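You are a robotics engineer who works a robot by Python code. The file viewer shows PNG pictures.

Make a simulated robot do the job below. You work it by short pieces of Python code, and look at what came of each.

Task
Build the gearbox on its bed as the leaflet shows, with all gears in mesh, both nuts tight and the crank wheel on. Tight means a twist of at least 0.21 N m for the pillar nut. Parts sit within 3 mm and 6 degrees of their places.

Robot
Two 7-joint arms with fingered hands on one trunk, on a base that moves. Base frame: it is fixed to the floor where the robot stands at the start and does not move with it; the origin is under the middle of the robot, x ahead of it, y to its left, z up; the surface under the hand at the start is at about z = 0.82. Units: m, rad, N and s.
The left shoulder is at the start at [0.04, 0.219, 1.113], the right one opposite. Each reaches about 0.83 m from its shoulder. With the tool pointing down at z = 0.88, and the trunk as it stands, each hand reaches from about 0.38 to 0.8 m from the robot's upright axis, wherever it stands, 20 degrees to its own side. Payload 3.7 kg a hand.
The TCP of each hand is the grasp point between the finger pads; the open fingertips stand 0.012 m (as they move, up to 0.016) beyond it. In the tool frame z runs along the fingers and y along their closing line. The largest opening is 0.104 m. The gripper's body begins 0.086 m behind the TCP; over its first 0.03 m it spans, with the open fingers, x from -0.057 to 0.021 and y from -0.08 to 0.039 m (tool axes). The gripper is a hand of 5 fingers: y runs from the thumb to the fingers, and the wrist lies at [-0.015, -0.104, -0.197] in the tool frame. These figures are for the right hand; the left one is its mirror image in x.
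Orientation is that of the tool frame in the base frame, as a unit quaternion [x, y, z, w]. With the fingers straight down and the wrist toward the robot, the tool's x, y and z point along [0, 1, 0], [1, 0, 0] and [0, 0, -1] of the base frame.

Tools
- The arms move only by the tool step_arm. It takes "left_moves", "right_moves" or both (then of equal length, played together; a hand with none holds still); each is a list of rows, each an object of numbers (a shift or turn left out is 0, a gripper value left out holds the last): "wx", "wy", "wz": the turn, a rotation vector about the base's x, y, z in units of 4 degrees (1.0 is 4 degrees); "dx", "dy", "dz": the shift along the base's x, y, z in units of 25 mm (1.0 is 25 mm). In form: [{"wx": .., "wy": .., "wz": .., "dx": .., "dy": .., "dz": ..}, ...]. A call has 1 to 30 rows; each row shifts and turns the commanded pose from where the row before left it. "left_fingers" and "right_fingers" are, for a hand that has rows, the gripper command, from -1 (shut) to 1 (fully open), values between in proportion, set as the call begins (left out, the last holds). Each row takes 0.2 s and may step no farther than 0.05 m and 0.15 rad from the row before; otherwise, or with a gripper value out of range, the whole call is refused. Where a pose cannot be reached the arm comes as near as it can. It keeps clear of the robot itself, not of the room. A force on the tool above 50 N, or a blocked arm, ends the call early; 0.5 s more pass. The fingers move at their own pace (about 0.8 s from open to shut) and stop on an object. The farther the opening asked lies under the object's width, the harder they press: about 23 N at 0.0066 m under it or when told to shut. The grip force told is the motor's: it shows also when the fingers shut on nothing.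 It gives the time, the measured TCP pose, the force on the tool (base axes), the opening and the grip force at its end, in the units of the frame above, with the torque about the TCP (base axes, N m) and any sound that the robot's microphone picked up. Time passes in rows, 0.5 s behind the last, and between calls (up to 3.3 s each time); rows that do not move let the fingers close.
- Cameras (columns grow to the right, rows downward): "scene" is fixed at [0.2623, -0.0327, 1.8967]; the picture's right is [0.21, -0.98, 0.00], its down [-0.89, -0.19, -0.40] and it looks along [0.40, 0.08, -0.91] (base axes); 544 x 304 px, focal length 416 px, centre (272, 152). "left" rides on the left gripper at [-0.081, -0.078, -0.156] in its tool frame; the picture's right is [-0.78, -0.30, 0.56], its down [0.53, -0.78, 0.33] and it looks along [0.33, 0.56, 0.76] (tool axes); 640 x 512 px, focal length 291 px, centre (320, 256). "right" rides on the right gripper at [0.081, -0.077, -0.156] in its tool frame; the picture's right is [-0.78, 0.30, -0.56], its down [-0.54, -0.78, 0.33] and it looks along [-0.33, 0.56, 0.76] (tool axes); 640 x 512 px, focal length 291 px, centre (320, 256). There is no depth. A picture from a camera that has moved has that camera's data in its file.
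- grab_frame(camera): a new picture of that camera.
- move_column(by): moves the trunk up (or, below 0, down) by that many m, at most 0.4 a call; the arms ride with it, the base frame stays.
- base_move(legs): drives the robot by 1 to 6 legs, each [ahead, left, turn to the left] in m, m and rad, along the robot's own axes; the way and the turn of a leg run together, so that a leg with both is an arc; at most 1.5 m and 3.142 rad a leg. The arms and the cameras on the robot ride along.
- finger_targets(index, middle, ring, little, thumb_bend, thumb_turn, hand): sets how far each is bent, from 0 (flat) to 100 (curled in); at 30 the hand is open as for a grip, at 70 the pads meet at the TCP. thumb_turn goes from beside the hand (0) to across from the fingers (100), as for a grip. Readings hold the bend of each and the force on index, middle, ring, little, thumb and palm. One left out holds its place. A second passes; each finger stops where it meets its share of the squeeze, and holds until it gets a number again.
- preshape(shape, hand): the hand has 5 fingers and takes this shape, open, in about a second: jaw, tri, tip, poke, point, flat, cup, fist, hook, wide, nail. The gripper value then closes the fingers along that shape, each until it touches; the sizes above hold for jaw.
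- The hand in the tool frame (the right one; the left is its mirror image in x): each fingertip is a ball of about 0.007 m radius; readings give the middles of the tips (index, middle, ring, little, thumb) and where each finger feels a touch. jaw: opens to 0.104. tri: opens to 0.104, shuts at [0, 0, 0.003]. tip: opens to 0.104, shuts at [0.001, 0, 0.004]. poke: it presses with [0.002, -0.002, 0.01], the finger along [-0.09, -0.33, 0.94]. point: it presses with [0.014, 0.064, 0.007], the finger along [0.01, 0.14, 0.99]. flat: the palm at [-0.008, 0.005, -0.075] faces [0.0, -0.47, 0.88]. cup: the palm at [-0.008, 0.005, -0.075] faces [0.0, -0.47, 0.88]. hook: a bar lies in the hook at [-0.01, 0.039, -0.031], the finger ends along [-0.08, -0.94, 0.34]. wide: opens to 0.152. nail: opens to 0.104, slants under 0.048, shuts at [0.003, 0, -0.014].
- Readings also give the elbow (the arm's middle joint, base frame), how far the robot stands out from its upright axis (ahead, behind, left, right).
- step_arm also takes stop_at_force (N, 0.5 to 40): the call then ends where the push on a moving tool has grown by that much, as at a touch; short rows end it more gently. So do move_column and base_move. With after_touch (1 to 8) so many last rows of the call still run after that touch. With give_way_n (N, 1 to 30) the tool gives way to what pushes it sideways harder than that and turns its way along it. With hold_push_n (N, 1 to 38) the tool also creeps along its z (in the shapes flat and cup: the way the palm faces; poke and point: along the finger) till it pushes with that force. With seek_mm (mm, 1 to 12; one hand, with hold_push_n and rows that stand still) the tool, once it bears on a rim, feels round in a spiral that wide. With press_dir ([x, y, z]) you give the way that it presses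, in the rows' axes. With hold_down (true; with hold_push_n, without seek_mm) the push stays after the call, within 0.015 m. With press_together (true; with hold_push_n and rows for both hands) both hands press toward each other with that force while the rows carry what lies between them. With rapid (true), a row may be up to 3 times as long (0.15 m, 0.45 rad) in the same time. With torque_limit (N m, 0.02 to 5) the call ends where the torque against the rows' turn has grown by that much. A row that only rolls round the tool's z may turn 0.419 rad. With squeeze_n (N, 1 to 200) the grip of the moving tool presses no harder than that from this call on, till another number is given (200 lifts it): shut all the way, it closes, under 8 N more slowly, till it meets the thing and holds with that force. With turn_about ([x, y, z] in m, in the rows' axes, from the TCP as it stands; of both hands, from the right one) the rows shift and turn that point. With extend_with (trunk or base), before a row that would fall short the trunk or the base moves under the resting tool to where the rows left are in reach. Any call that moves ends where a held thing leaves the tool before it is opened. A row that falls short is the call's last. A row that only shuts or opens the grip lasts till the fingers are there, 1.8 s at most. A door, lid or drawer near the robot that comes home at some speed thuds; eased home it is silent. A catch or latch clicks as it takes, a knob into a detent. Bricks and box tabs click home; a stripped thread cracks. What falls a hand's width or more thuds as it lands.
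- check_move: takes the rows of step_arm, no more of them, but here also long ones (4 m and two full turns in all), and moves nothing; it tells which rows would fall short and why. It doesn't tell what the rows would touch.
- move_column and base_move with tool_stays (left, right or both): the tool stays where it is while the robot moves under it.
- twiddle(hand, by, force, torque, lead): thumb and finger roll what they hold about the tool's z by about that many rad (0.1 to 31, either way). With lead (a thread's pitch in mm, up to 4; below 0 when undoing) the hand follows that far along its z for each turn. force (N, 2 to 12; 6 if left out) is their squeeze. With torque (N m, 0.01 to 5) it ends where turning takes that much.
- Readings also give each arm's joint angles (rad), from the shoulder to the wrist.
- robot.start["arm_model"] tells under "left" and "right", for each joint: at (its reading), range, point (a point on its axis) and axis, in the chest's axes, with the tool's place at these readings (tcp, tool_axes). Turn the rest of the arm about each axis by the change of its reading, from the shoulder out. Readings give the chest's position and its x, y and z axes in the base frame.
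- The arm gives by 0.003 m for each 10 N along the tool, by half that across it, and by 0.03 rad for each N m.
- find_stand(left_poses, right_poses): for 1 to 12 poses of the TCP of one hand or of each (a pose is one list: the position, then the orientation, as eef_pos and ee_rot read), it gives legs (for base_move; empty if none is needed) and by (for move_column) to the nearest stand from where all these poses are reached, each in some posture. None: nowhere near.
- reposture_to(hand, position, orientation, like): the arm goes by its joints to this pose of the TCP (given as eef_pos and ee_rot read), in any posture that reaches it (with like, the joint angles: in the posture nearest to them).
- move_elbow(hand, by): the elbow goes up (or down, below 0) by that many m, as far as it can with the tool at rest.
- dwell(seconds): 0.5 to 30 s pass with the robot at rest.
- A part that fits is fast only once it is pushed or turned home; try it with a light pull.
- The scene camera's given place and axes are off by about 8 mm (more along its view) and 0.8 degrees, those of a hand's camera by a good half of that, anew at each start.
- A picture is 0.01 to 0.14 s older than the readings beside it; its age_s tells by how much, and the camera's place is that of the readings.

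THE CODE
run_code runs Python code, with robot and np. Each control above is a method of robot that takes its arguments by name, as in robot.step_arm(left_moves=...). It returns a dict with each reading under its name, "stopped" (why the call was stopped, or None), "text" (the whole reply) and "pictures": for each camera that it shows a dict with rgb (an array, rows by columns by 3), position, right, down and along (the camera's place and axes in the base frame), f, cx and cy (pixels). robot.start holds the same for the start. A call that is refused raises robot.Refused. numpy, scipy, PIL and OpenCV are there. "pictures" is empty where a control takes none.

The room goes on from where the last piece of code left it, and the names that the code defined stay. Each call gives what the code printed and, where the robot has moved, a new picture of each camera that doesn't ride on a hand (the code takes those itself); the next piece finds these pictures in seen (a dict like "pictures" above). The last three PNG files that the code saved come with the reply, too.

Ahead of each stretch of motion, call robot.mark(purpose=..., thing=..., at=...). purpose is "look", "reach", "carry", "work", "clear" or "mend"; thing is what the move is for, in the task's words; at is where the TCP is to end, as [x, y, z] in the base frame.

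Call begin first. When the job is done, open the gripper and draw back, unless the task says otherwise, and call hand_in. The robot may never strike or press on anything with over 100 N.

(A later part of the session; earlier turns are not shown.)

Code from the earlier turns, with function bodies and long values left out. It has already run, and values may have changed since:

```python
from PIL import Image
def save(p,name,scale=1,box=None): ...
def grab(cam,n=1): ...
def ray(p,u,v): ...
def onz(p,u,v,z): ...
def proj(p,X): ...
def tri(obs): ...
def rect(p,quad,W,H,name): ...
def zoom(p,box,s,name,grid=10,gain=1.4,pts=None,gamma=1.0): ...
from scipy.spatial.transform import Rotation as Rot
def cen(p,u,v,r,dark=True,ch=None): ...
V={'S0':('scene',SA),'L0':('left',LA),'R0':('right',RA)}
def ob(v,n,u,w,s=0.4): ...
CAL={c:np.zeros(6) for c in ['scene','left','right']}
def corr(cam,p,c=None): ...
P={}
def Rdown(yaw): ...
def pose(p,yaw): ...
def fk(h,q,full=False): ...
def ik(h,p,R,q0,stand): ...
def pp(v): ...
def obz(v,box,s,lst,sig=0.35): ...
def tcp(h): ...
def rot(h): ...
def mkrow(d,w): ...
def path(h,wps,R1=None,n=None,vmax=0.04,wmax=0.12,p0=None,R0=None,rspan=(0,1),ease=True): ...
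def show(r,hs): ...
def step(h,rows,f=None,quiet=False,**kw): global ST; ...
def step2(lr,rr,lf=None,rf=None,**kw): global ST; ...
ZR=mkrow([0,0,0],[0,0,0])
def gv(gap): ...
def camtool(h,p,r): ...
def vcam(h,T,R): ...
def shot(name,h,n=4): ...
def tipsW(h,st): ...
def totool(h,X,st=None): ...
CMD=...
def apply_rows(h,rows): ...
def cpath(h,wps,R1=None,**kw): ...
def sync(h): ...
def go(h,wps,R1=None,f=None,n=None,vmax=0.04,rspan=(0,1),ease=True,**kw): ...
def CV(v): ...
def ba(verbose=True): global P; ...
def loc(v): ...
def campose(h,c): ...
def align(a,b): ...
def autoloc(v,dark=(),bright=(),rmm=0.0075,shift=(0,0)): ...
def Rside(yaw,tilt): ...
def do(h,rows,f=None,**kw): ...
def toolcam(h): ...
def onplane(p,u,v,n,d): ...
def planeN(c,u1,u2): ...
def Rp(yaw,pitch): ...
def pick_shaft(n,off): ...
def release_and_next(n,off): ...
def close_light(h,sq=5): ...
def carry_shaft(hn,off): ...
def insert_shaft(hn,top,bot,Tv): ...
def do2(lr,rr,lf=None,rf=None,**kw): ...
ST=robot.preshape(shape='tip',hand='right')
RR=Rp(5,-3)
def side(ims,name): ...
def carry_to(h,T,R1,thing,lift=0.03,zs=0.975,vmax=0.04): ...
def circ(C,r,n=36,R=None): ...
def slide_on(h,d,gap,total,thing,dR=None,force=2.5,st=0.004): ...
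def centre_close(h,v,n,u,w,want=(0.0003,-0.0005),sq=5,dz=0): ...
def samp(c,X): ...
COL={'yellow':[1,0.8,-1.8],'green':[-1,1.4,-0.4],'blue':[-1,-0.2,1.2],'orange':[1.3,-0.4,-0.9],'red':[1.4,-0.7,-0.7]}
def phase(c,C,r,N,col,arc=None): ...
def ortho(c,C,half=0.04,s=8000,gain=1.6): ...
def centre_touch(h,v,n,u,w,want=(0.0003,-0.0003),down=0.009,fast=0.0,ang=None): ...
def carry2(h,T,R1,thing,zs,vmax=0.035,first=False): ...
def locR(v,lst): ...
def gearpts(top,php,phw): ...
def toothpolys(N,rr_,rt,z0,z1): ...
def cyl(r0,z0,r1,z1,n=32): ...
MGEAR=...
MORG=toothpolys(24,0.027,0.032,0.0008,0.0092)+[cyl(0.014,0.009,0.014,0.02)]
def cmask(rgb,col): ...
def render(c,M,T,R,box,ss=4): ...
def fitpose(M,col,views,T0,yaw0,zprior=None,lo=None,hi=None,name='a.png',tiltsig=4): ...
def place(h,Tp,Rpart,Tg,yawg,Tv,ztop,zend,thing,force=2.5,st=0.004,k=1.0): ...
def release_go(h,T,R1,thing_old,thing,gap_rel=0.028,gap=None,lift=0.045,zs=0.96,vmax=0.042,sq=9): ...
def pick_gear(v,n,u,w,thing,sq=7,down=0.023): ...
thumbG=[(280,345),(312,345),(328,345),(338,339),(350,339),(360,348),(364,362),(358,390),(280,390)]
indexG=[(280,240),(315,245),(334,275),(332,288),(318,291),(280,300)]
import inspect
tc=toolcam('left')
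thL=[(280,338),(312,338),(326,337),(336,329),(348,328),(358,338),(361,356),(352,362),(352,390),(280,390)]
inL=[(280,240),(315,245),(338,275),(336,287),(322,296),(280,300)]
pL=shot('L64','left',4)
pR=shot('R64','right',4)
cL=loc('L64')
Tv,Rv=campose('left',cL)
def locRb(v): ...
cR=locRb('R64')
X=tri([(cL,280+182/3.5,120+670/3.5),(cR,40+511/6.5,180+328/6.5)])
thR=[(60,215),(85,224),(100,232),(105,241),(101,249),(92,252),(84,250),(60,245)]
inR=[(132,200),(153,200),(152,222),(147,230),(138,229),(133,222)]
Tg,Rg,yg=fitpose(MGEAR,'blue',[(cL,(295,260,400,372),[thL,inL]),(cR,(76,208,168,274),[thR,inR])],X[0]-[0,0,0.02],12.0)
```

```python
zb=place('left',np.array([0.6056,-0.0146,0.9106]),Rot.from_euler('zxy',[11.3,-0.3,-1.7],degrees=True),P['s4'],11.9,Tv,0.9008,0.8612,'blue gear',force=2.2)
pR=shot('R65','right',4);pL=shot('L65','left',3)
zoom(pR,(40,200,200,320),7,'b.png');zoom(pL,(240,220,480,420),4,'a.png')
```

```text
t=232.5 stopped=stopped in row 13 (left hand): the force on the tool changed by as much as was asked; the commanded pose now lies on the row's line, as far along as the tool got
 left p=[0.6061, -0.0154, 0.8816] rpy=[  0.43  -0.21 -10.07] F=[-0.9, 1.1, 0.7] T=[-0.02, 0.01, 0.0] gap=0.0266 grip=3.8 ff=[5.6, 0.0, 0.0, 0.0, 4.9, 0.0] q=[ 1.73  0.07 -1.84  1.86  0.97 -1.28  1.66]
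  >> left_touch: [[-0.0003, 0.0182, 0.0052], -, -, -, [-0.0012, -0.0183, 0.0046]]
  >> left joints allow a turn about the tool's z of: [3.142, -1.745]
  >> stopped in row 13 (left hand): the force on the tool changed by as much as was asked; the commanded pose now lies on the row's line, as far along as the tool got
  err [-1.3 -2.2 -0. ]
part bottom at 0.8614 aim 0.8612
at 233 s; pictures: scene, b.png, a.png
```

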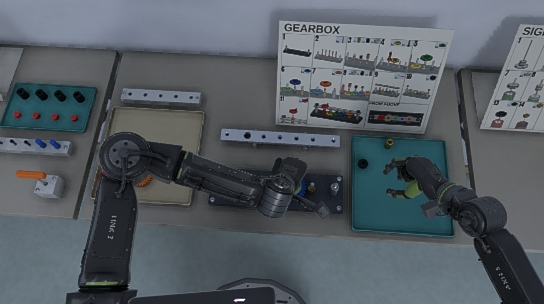

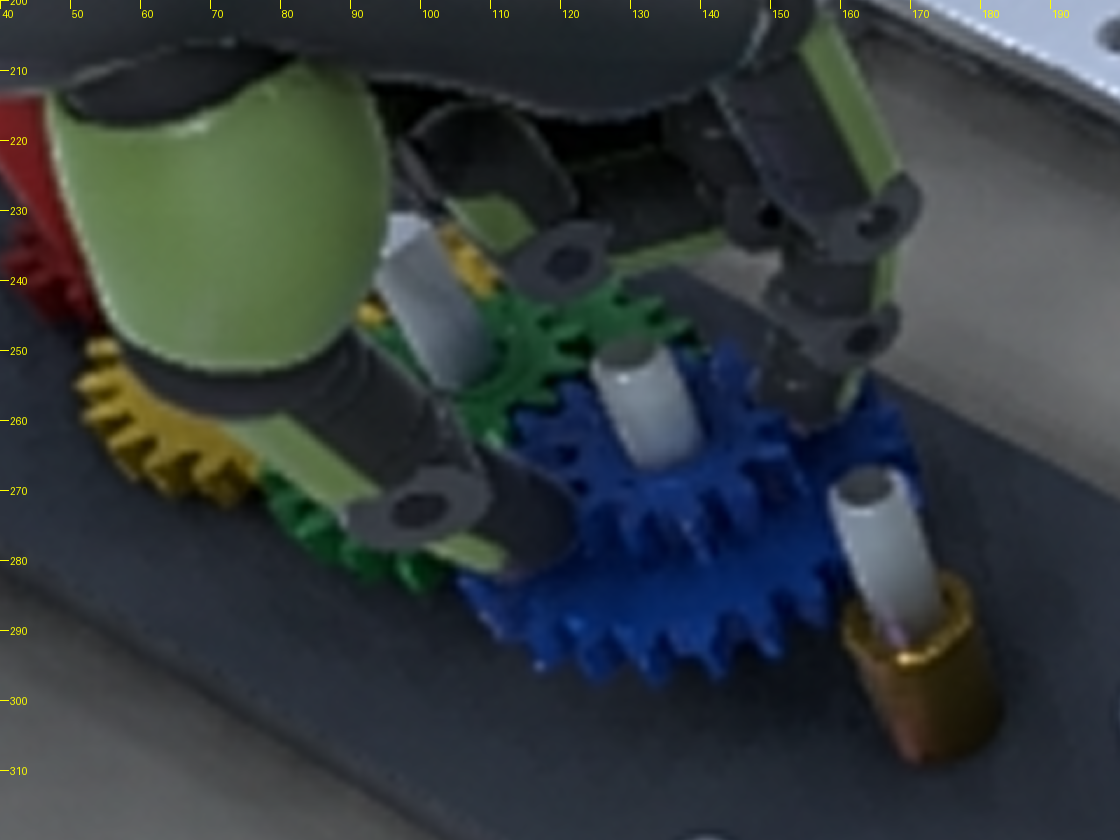

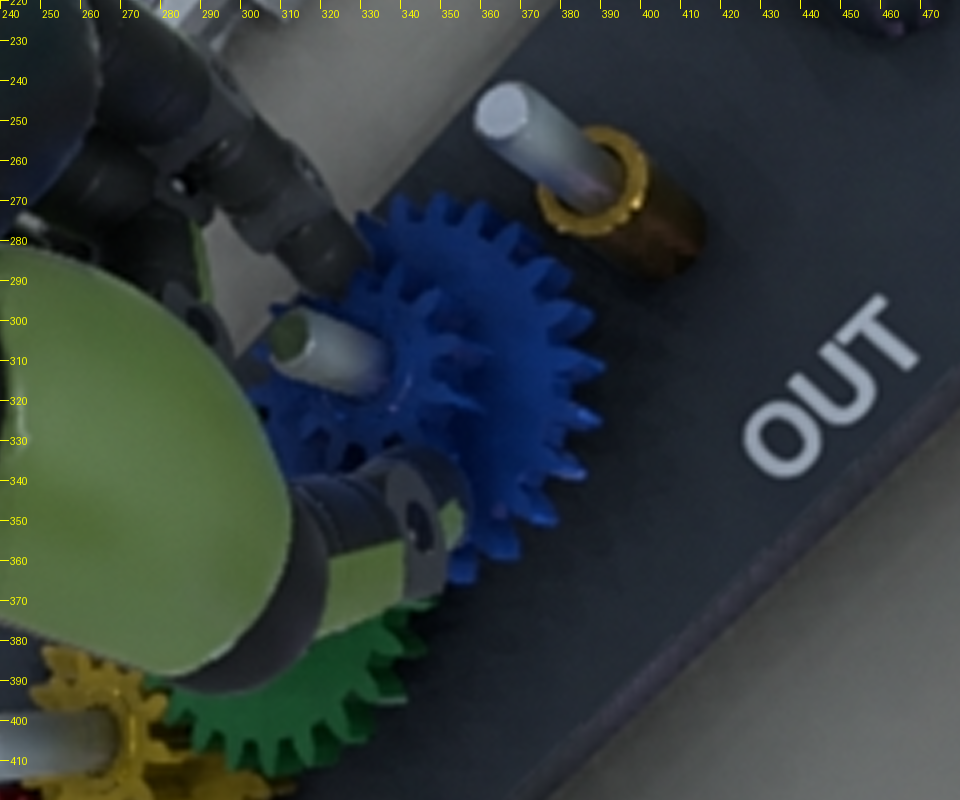

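```python
To=P['orange']+[0.0015,0.001,0.0125]
release_go('left',To,Rp(-10,-1),'blue gear','orange gear',gap_rel=0.035,lift=0.045,zs=0.968)
pL=shot('L66','left',4);pR=shot('R66','right',4)
zoom(pR,(40,200,200,320),7,'b.png');zoom(pL,(270,240,420,390),6,'a.png')
```

```text
t=238.3 stopped=None
 left p=[0.5677, 0.396, 0.8595] rpy=[  0.37  -1.35 -10.23] F=[-0.1, 0.3, -0.3] T=[0.04, 0.01, -0.01] gap=0.0354 grip=0.1 ff=[0.1, 0.0, 0.1, 0.1, 0.0, 0.0] q=[ 1.72  1.42 -1.94  2.13  1.1  -0.78  0.6 ]
  >> left joints allow a turn about the tool's z of: [3.491, -2.269]
  err [-3.9 -1.3  0.8]
at 238 s; pictures: scene, b.png, a.png
```

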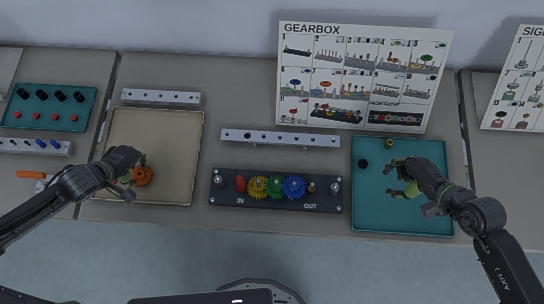

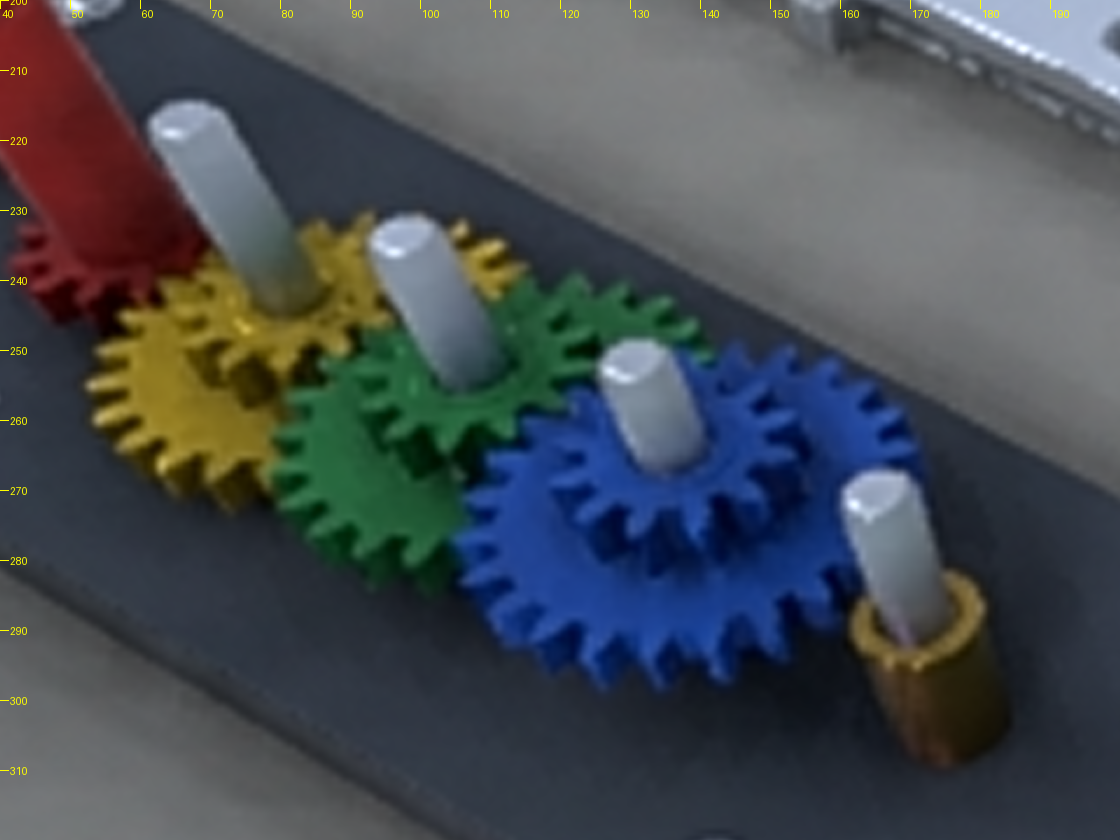

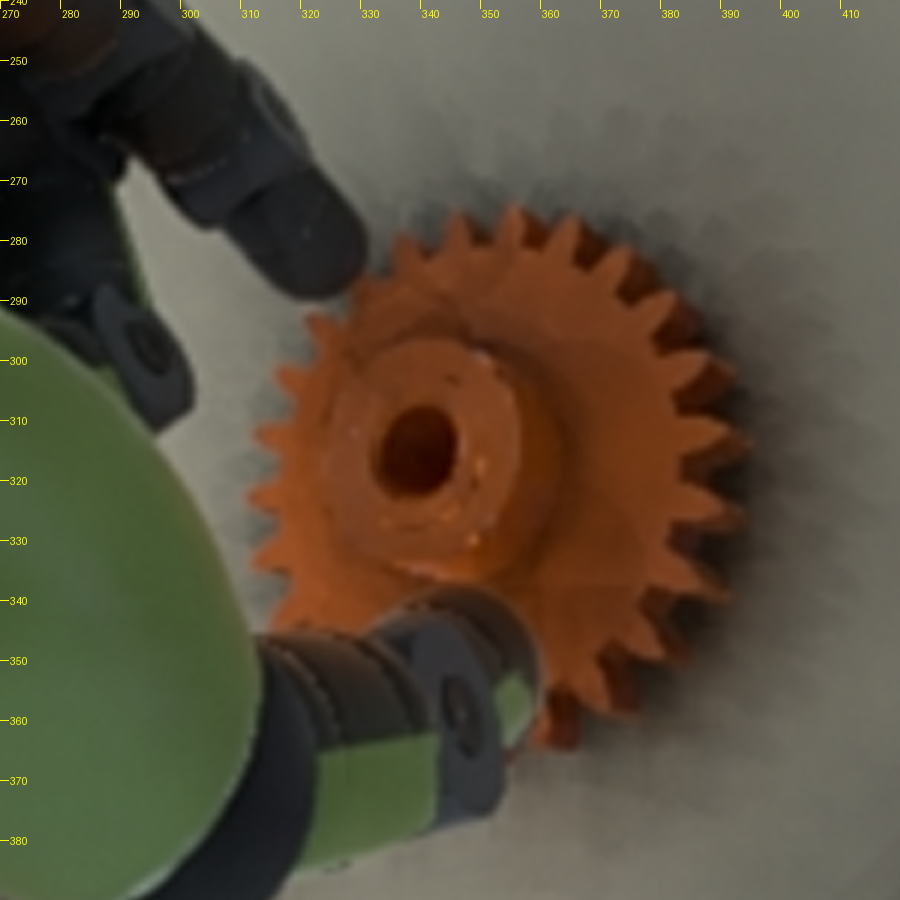

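```python
c=CV('L66');Tv,Rv=campose('left',c);print(Tv.round(4),CMD['left'][0].round(4))
print(COL.keys(), [ (type(m),np.shape(m)) for m in MORG][:3], np.concatenate([np.array(m).reshape(-1,3) for m in MORG])[:,2].max() if not isinstance(MORG,dict) else MORG)
T_,R_,y_=fitpose(MORG,'orange',[(c,(300,262,408,380),[thumbG,indexG])],np.array([0.5701,0.3963,0.8240]),14.7,tiltsig=0.3)
top=T_+R_.apply([0,0,0.02]);print('top in tool',Rv.inv().apply(top-Tv).round(4), 'vision yaw',(Rv*Rdown(0).inv()).as_euler('xyz',degrees=True).round(1))
for z in [0.010,0.011,0.012,0.013,0.014]: print(onz(tc,270+417/6,240+452/6,z).round(4))
obz('R66',(40,200),7,[('s2',184,119),('s3',405,235),('s4',634,359),('s5',876,492)]);cR=locRb('R66')
print('blue',phase(cR,np.r_[P['s4'][:2],0.8712],[0.029,0.030,0.031],24,'blue',arc=(215,50)),phase(cR,np.r_[P['s4'][:2],0.8812],[0.014,0.015,0.016],12,'blue',arc=(250,70)))
```

```text
[0.5679 0.3963 0.8594] [0.5716 0.3973 0.8587]
dict_keys(['yellow', 'green', 'blue', 'orange', 'red']) [(<class 'numpy.ndarray'>, (64, 3)), (<class 'numpy.ndarray'>, (12, 3)), (<class 'numpy.ndarray'>, (12, 3))] 0.02
fit [0.5703 0.3971 0.8246] tilt xy [0.1 0.1] yaw 14.4 cost 42.9 it 6
top in tool [0.0011 0.002  0.0149] vision yaw [  0.3  -1.2 -10.5]
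[-0.0013 -0.0006  0.01  ]
[-0.0008 -0.0001  0.011 ]
[-0.0003  0.0003  0.012 ]
[0.0001 0.0007 0.013 ]
[0.0006 0.0012 0.014 ]
R66 loc [ 0.1  0.8 -0.9 -1.8 -1.4 -2.2] res {'s2': 0.1, 's3': 0.1, 's4': 0.1, 's5': 0.1, 'bs4': 0.1, 'bs3': 0.1}
blue (np.float64(13.49113293899506), np.float64(5.387911135003731)) (np.float64(5.271004912073004), np.float64(8.506833478596732))
at 238 s; pictures: a.png
```

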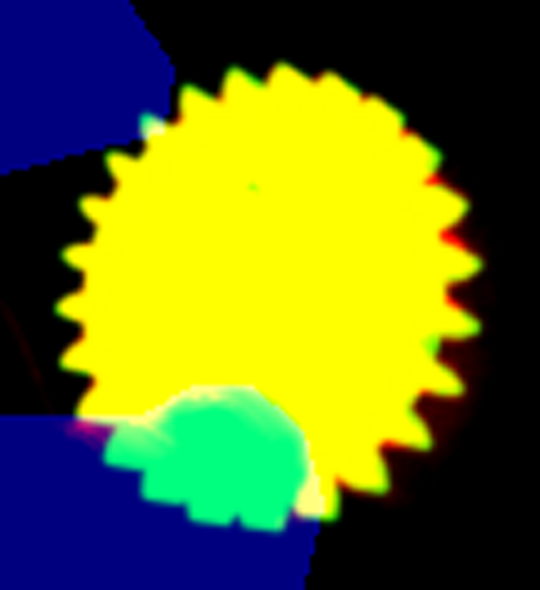

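```python
c0=CMD['left'][0].copy();T=c0+[0.0015,0.001,-0.0145]
robot.mark(purpose='reach',thing='orange gear',at=T.tolist())
rows=[mkrow([0.0015,0.001,-0.003],[0,0,0]),mkrow([0,0,-0.004],[0,0,0])]+[mkrow([0,0,-0.0019],[0,0,0])]*4
do('left',rows,stop_at_force=2.6)
pL=shot('L67','left',3);zoom(pL,(270,240,420,390),6,'a.png')
c=CV('L67');Tv,Rv=campose('left',c)
u=cen(pL,331.5,311,9,True);print(u,[onz(tc,*u,z).round(4).tolist() for z in (0,0.001,0.002)])
```

```text
t=241.0 stopped=stopped in row 6 (left hand): the force on the tool changed by as much as was asked; the commanded pose now lies on the row's line, as far along as the tool got
 left p=[0.573, 0.3966, 0.8451] rpy=[  0.37  -1.35 -10.39] F=[0.7, -1.0, 1.9] T=[-0.01, -0.01, 0.02] gap=0.0345 grip=0.1 ff=[0.3, 0.0, 0.1, 0.0, 0.6, 0.0] q=[ 1.68  1.4  -1.95  2.11  1.06 -0.74  0.62]
  >> left_touch: [-, -, -, -, [-0.0023, -0.0275, 0.0122]]
  >> left joints allow a turn about the tool's z of: [3.316, -2.269]
  >> stopped in row 6 (left hand): the force on the tool changed by as much as was asked; the commanded pose now lies on the row's line, as far along as the tool got
  err [-0.1 -1.7  0. ]
(332.1523954194783, 314.54477725452045) [[-0.0014, -0.0021, 0.0], [-0.0009, -0.0017, 0.001], [-0.0004, -0.0012, 0.002]]
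at 241 s; pictures: scene, a.png
```

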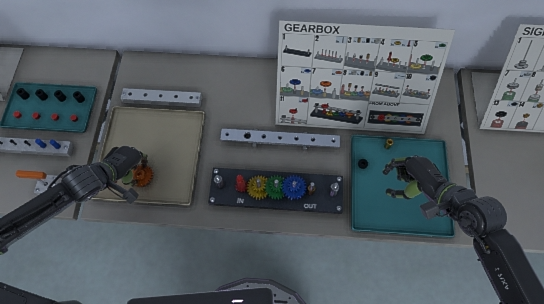

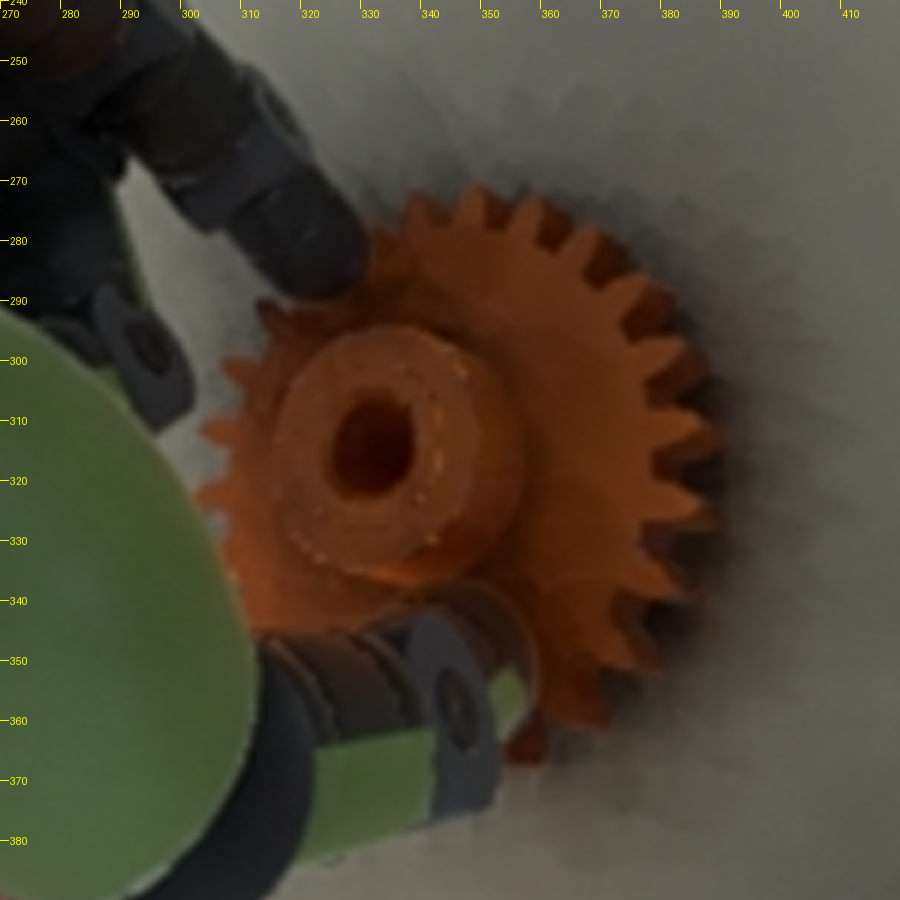

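```python
do('left',[mkrow([-0.0003,0,-0.0008],[0,0,0])]+[ZR]*4,-1,squeeze_n=6)
print(ST['left_fingertips'])
pL=shot('L68','left',3);zoom(pL,(270,240,420,390),6,'a.png')
u=cen(pL,331.5,311,9,True);print(u,[onz(tc,*u,z).round(4).tolist() for z in (0,0.001,0.002)])
```

```text
t=242.5 stopped=None
 left p=[0.5719, 0.3977, 0.8465] rpy=[  0.37  -1.35 -10.39] F=[0.4, -0.9, 3.5] T=[0.01, 0.0, -0.03] gap=0.0196 grip=6.1 ff=[7.0, 0.1, 0.0, 0.0, 7.4, 0.0] q=[ 1.68  1.4  -1.95  2.11  1.06 -0.74  0.62]
  >> left_mean force: [0.39, 0.14, 2.4]
  >> left_touch: [[0.0002, 0.012, 0.0047], -, -, -, [-0.0004, -0.0158, 0.0045]]
  >> right_mean force: [0.26, -0.07, 0.38]
  >> left joints allow a turn about the tool's z of: [3.316, -2.269]
  err [-0.9 -0.6  2.2]
[[-0.0006, 0.0165, 0.0041], [0.0079, -0.0041, -0.0531], [0.0234, -0.0071, -0.0618], [0.034, -0.0072, -0.0656], [-0.0001, -0.0198, 0.0029]]
(331.0555529573003, 314.3734960338198) [[-0.0007, -0.0016, 0.0], [-0.0002, -0.0012, 0.001], [0.0003, -0.0007, 0.002]]
at 242 s; pictures: scene, a.png
```

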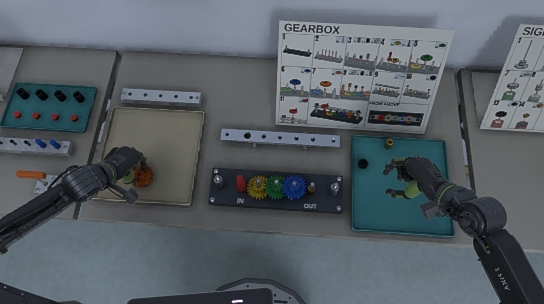

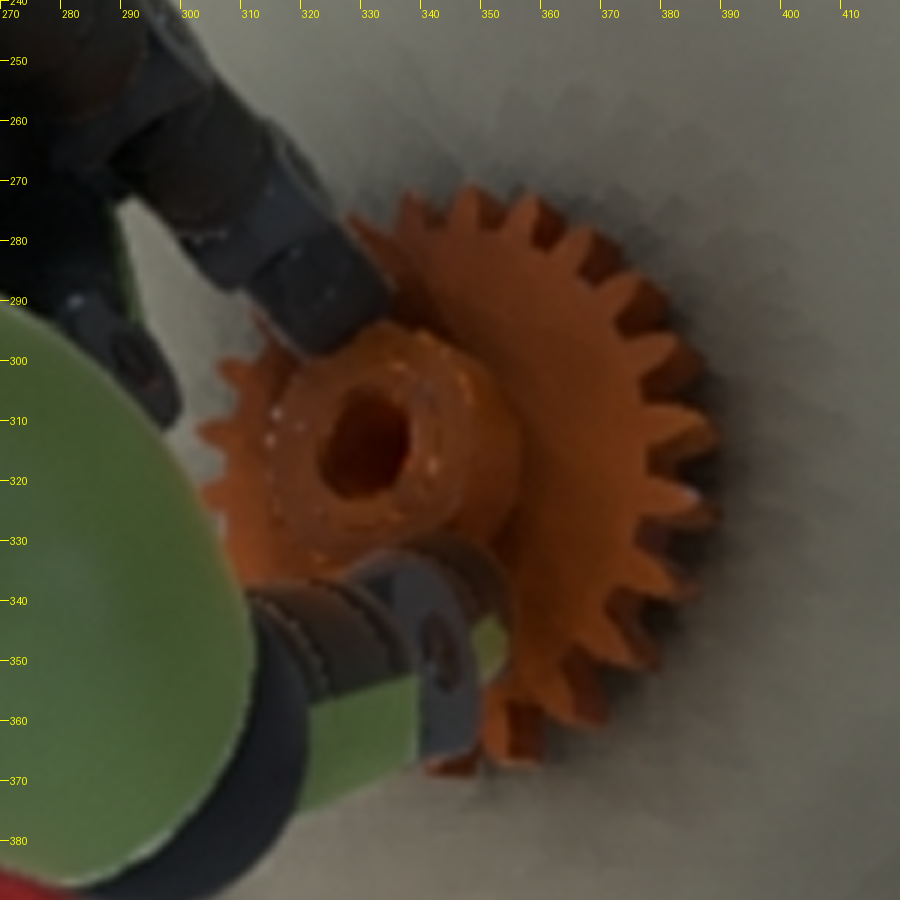

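```python
carry2('left',P['s5']+[0.003,0.001,0.030],Rp(-8.9,-1),'orange gear',0.975,first=True)
pL=shot('L69','left',4);pR=shot('R69','right',4)
cL=CV('L69');cR=CV('R69')
zoom(pL,(280,150,600,400),4,'a.png',grid=20,pts=[proj(cL,P[n]) for n in P if n in ['bs2','bs3','bs4','bs1','p2','b2','b3','b4','b5','b6','s4','s5']])
zoom(pR,(70,190,260,330),6.5,'b.png')
```

```text
t=249.1 stopped=None
 left p=[0.6106, -0.0598, 0.9313] rpy=[ 0.31 -1.76 -9.5 ] F=[-0.1, -0.1, -0.3] T=[0.0, 0.01, 0.03] gap=0.0194 grip=6.2 ff=[5.7, 0.1, 0.0, 0.1, 5.8, 0.0] q=[ 1.75 -0.04 -1.69  1.74  1.04 -1.39  1.58]
  >> left_touch: [[-0.0007, 0.0116, 0.0047], -, -, -, [-0.0006, -0.0149, 0.0026]]
  >> left joints allow a turn about the tool's z of: [2.618, -1.047]
  err [-3.5 -1.1  0.5]
[-0.0006, 0.0165, 0.0041] [-0.0001, -0.0198, 0.0029]
at 249 s; pictures: scene, a.png, b.png
```

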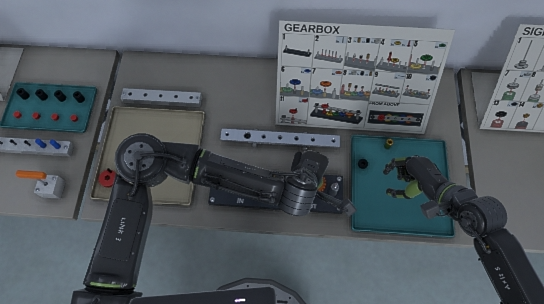

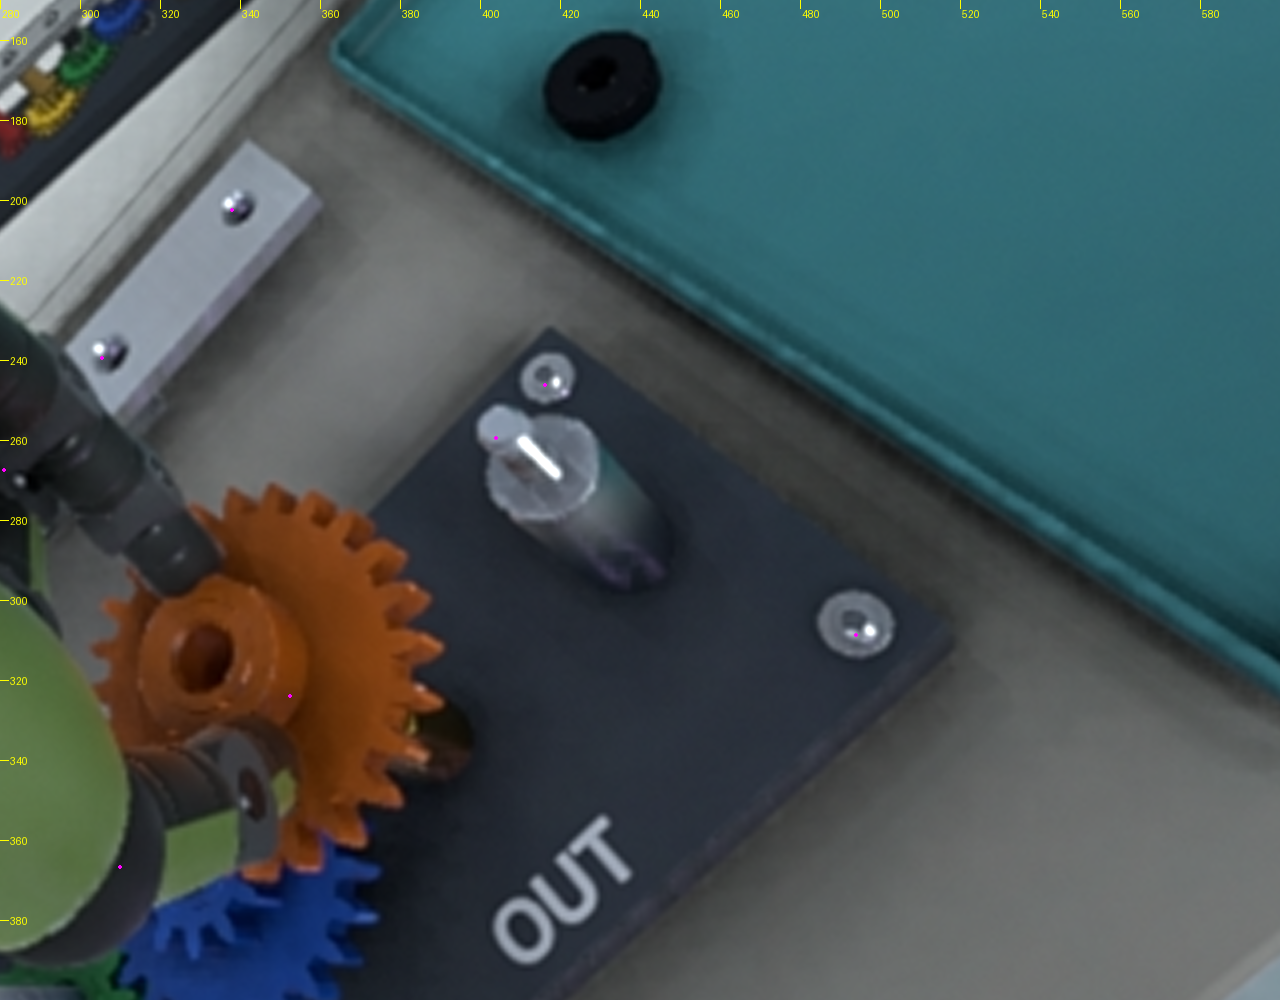

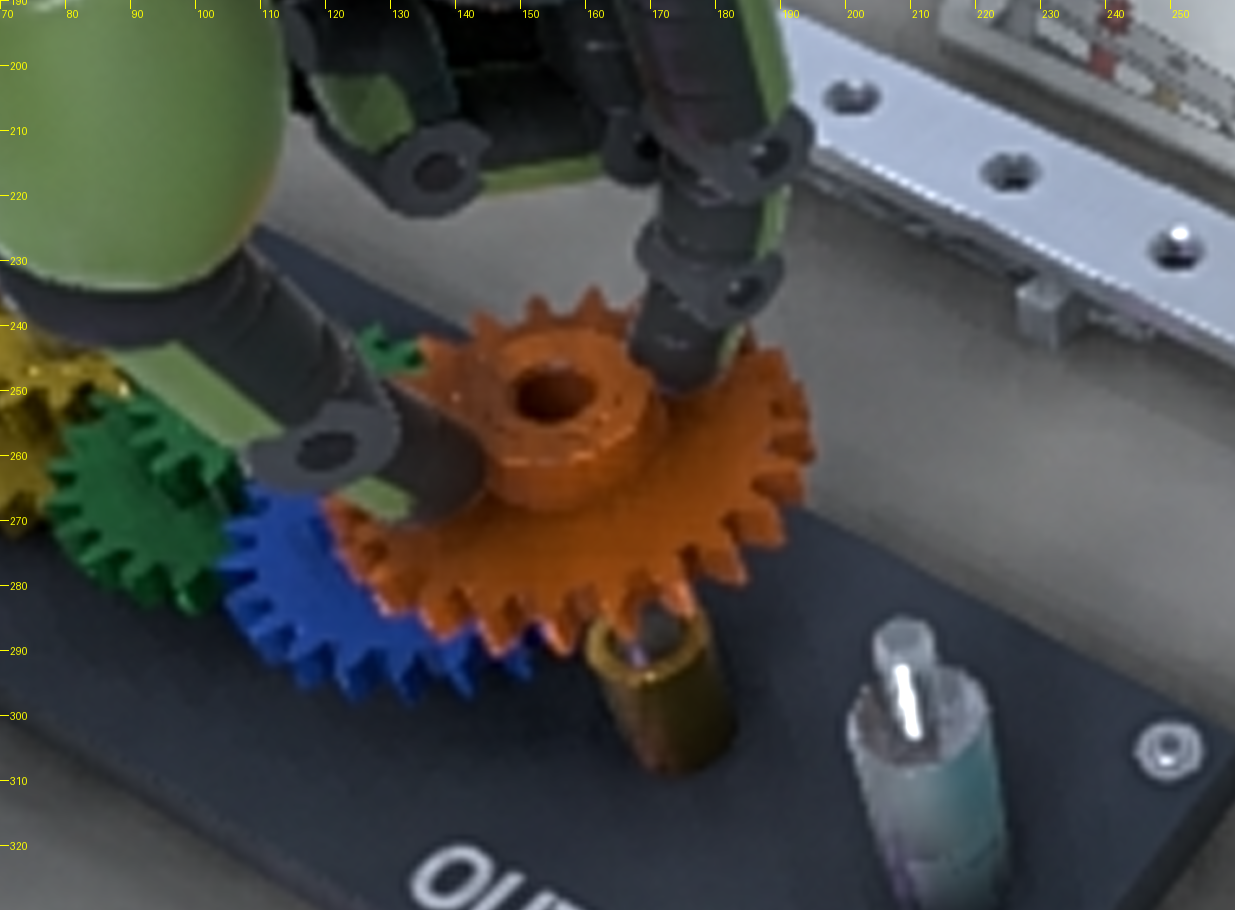

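```python
obz('L69',(280,150),4,[('p2',502,428),('bs4',856,624),('bs3',547,377),('b6',237,207),('b5',108,353)],0.4)
cL=loc('L69');Tv,Rv=campose('left',cL);print('Tv',Tv.round(4),(CMD['left'][0]-Tv).round(4))
obz('R69',(70,190),6.5,[('p2',904,640),('b3',852,97),('b4',1012,172),('b5',1176,250)],0.4)
cR=locRb('R69')
X=tri([(cL,280+203/4,150+657/4),(cR,70+553/6.5,190+394/6.5)]);print(X,P['s5'])
thR=[(100,230),(126,245),(141,253),(147,262),(143,270),(134,273),(120,268),(100,265)]
inR=[(166,220),(188,220),(186,241),(181,250),(173,252),(165,244)]
Tg,Rg,yg=fitpose(MORG,'orange',[(cL,(295,262,400,376),[thL,[(280,240),(315,245),(338,278),(338,293),(322,302),(280,300)]]),(cR,(112,228,202,295),[thR,inR,[(158,286),(165,286),(170,282),(182,286),(186,300),(158,300)]])],X[0]-[0,0,0.02],15.6)
print('top',(Tg+Rg.apply([0,0,0.02])).round(4))
print('blue',phase(cL,np.r_[P['s4'][:2],0.8712],[0.029,0.030,0.031],24,'blue',arc=(200,50)),phase(cR,np.r_[P['s4'][:2],0.8712],[0.029,0.030,0.031],24,'blue',arc=(200,40)))
```

```text
L69 loc [-1.1  1.3 -1.9 -0.9 -0.8  0.8] res {'p2': 0.4, 'bs4': 0.3, 'bs3': 0.3, 'b6': 0.3, 'b5': 0.2}
Tv [ 0.6108 -0.0593  0.9319] [ 0.0033  0.0006 -0.0012]
R69 loc [ 0.2 -0.6 -0.   1.6  0.3 -0. ] res {'p2': 0.3, 'b3': 0.1, 'b4': 0.2, 'b5': 0.1, 'bs4': 0.2, 'bs3': 0.2}
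(array([ 0.61007122, -0.05886859,  0.92996848]), [array([0.4, 0.3]), array([ 0.1, -0.3])]) [ 0.61108181 -0.0596982   0.90076635]
fit [ 0.6102 -0.0594  0.9108] tilt xy [ 0.  -0.4] yaw 16.7 cost 103.9 it 5
top [ 0.61   -0.0594  0.9308]
blue (np.float64(14.15046090588271), np.float64(8.217221909676377)) (np.float64(13.63513548911769), np.float64(4.96187043128951))
at 249 s; pictures: a.png
```

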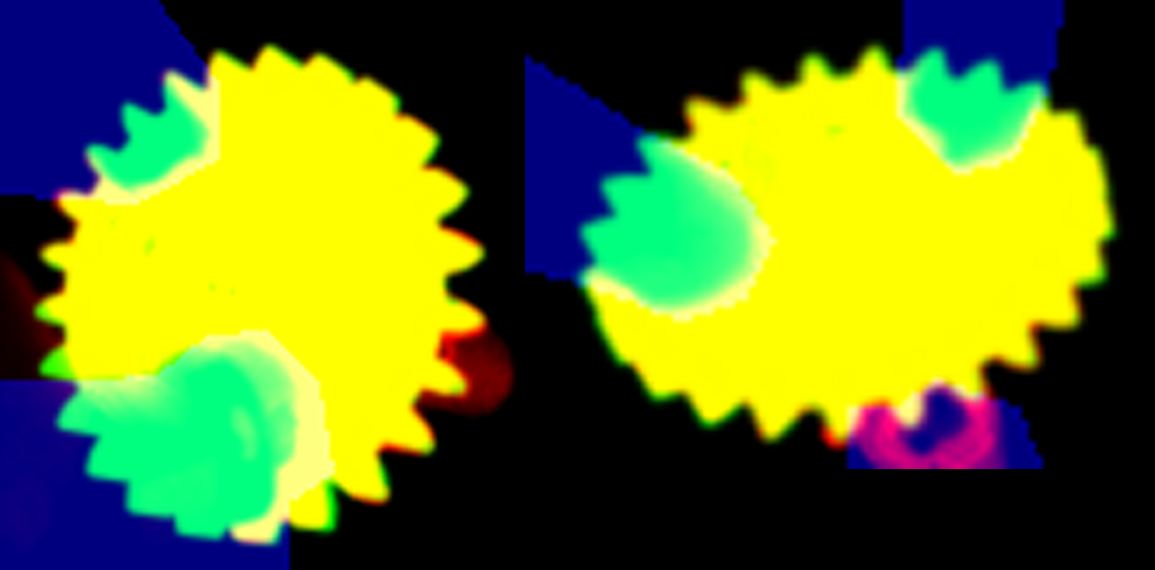

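```python
zb=place('left',np.array([0.6107,-0.0593,0.9104]),Rot.from_euler('zxy',[16.7,0,-0.3],degrees=True),P['s5'],15.3,Tv,0.9008,0.8712,'orange gear',force=2.2)
pR=shot('R70','right',4);pL=shot('L70','left',3)
zoom(pR,(70,210,230,330),7,'b.png');zoom(pL,(240,220,480,420),4,'a.png')
```

```text
t=251.8 stopped=None
 left p=[0.6118, -0.0598, 0.8929] rpy=[  0.27  -1.11 -10.88] F=[-0.2, -0.2, -0.3] T=[0.04, 0.0, 0.03] gap=0.0194 grip=5.9 ff=[5.6, 0.0, 0.0, 0.1, 5.9, 0.1] q=[ 1.53 -0.02 -1.62  1.73  0.86 -1.46  1.49]
  >> left_touch: [[0.0001, 0.0118, 0.0038], -, -, -, [0.0001, -0.0149, 0.0032]]
  >> left joints allow a turn about the tool's z of: [2.618, -1.047]
  err [-2.8 -0.7  1.3]
part bottom at 0.8712 aim 0.8712
at 252 s; pictures: scene, b.png, a.png
```

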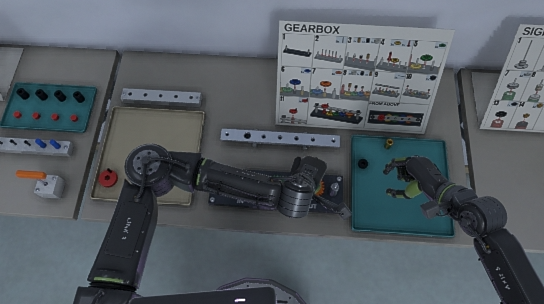

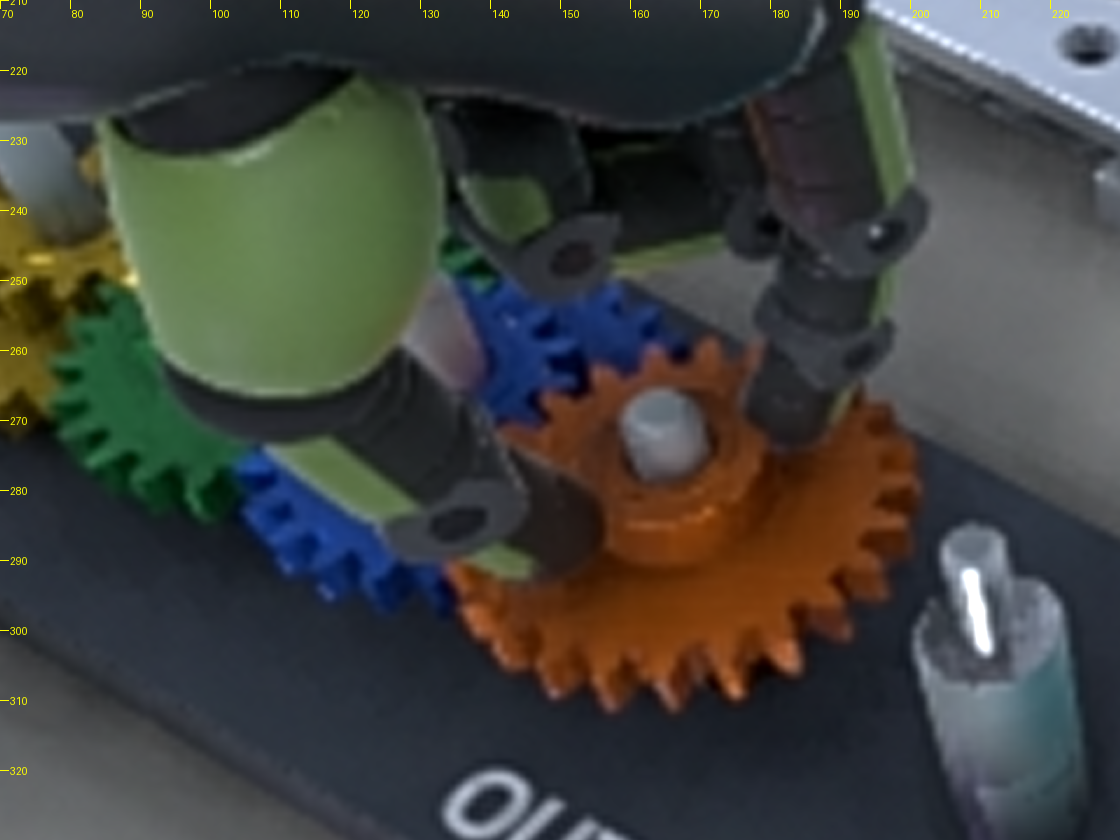

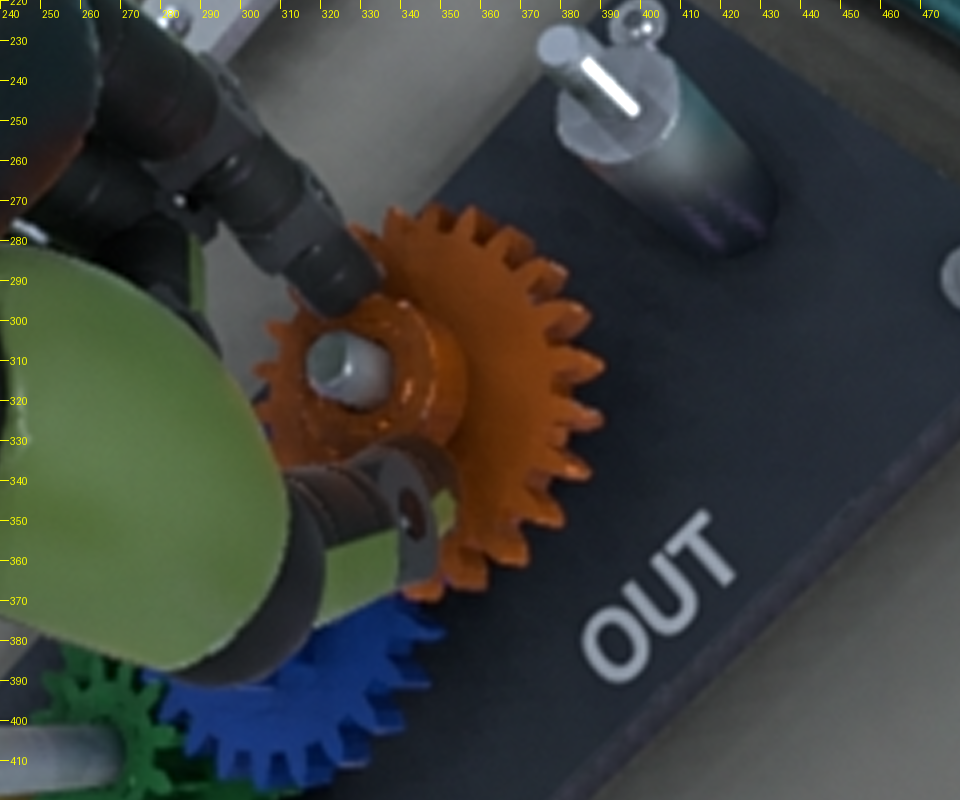

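```python
Image.fromarray(np.clip(pR['rgb']*1.3,0,255).astype(np.uint8)).resize((1280,1024)).save('a.png')
ps=shot('S70','scene',3) if False else grab('scene',3)
zoom(ps,(260,10,470,240),4.5,'b.png',grid=20,gain=1.2)
print([k for k in P], CAL.keys())
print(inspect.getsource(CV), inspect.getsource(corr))
```

```text
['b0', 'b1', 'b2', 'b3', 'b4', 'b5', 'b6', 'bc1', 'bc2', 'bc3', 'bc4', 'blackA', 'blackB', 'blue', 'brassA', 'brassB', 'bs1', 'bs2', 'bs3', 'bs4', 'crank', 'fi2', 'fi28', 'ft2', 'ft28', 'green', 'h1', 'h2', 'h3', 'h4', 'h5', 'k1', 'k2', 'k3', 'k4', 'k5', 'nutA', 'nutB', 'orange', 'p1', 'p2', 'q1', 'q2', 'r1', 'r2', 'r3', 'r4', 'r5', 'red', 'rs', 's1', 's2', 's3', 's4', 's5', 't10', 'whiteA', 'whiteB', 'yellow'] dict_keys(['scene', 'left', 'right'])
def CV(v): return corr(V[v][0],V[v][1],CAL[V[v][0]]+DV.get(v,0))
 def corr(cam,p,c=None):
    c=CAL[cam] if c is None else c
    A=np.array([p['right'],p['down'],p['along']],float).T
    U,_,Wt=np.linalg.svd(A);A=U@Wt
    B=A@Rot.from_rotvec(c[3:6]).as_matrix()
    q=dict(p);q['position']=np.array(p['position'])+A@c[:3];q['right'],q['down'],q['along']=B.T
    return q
at 252 s; pictures: a.png, b.png
```

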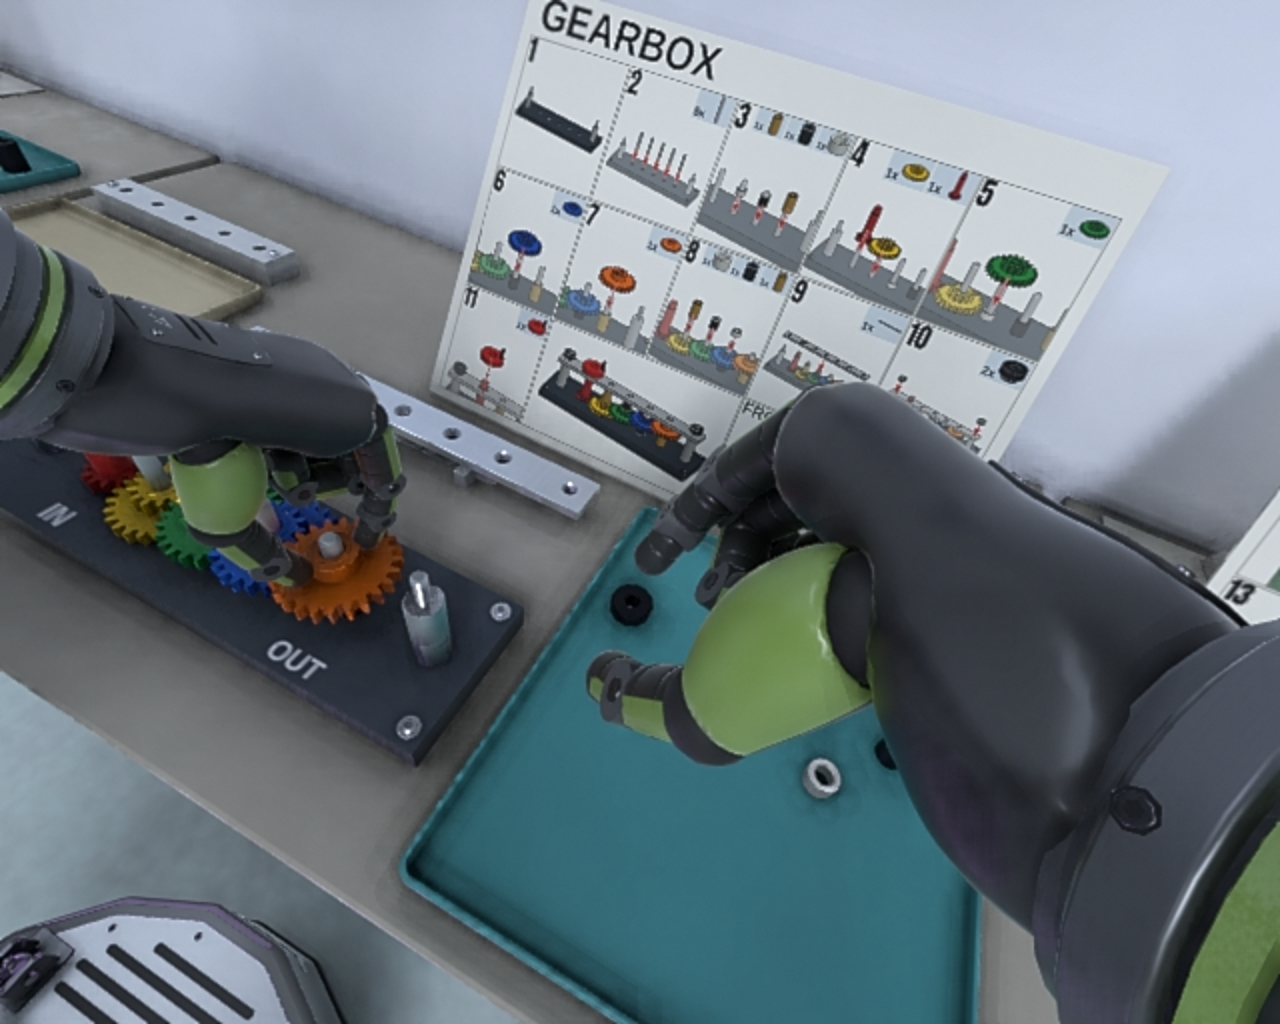

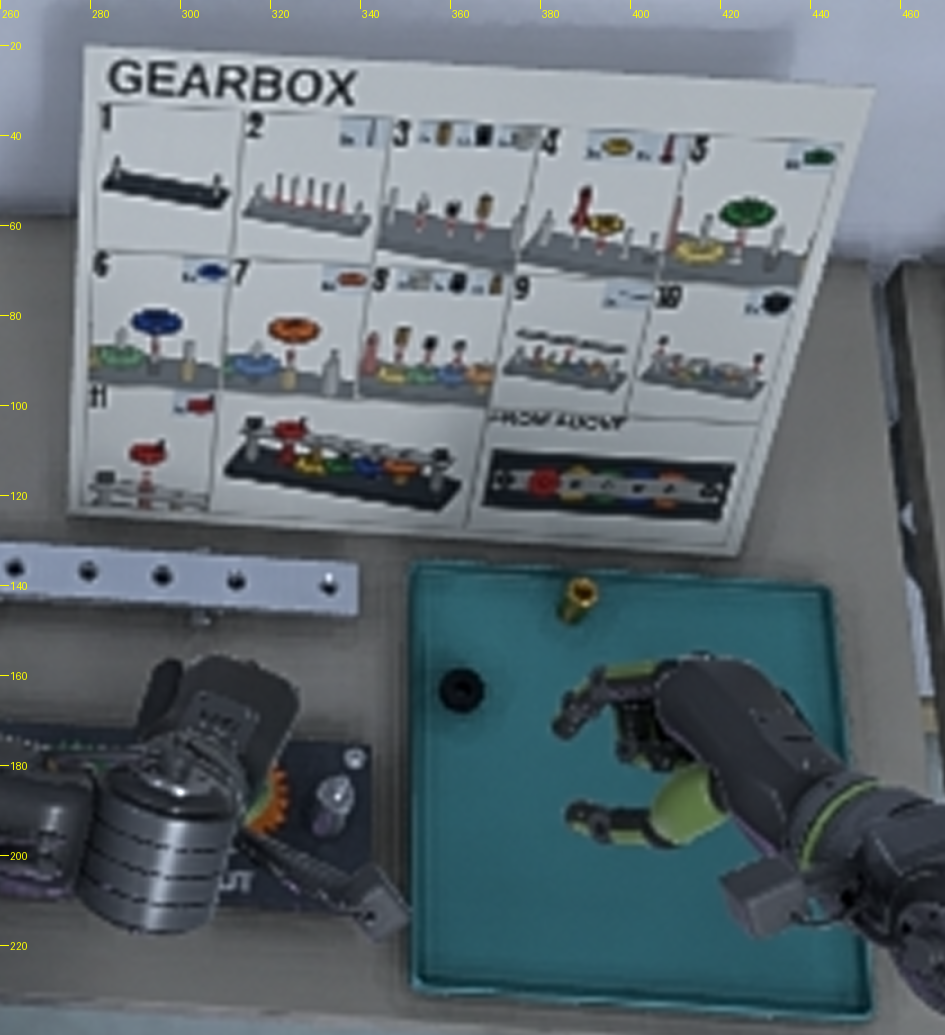

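```python
cS=corr('scene',ps);cR=CV('R70')
S=lambda a,b:(260+a/4.5,10+b/4.5)
LTR=tri([(cS,*S(876,88)),(cR,1168/2,169/2)]);LBL=tri([(cS,*S(68,515)),(cR,431/2,391/2)])
print(LTR,LBL)
LBR=onz(cS,*S(738,556),LBL[0][2]);print(LBR)
nL=np.cross(LBR-LBL[0],LTR[0]-LBR);nL/=np.linalg.norm(nL);nL*=-np.sign(nL[0]);print(nL)
def dleaf(p): return (np.array(p)-LBR)@nL
G=P['brassA']+[0.0015,0.0022,-0.007]
for t in [[0,0.03,0.005],[0,0.045,-0.02],[0,0.05,-0.045],[0,0.045,-0.07],[-0.04,0.045,-0.05],[0,0.03,-0.1]]:
    print(t,dleaf(G+RR.apply(t)).round(4))
print(onz(cS,*S(582,594),0.8549),P['brassA'])
print(robot.check_move(right_moves=cpath('right',[G+[-0.03,0,0.08],G+[0,0,0.02],G],RR))['text'][:600])
```

```text
(array([ 0.99284487, -0.32661802,  1.08560114]), [array([-0.1, -0. ]), array([0.2, 0. ])]) (array([0.79424548, 0.0705658 , 0.8247429 ]), [array([ 0.1, -0.1]), array([-0.2,  0.1])])
[ 0.84540365 -0.34647483  0.8247429 ]
[-0.86221005 -0.10576688  0.4953859 ]
[0, 0.03, 0.005] 0.0224
[0, 0.045, -0.02] 0.0233
[0, 0.05, -0.045] 0.0326
[0, 0.045, -0.07] 0.0503
[-0.04, 0.045, -0.05] 0.0407
[0, 0.03, -0.1] 0.0791
[ 0.78528097 -0.24707458  0.8549    ] [ 0.78640518 -0.24720796  0.8549143 ]
every row is in reach
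right fingertips at the last pose, as now bent (base frame): [[0.81, -0.244, 0.845], [0.782, -0.256, 0.895], [0.78, -0.272, 0.903], [0.78, -0.284, 0.909], [0.765, -0.248, 0.844]]
at 252 s; pictures: scene
```

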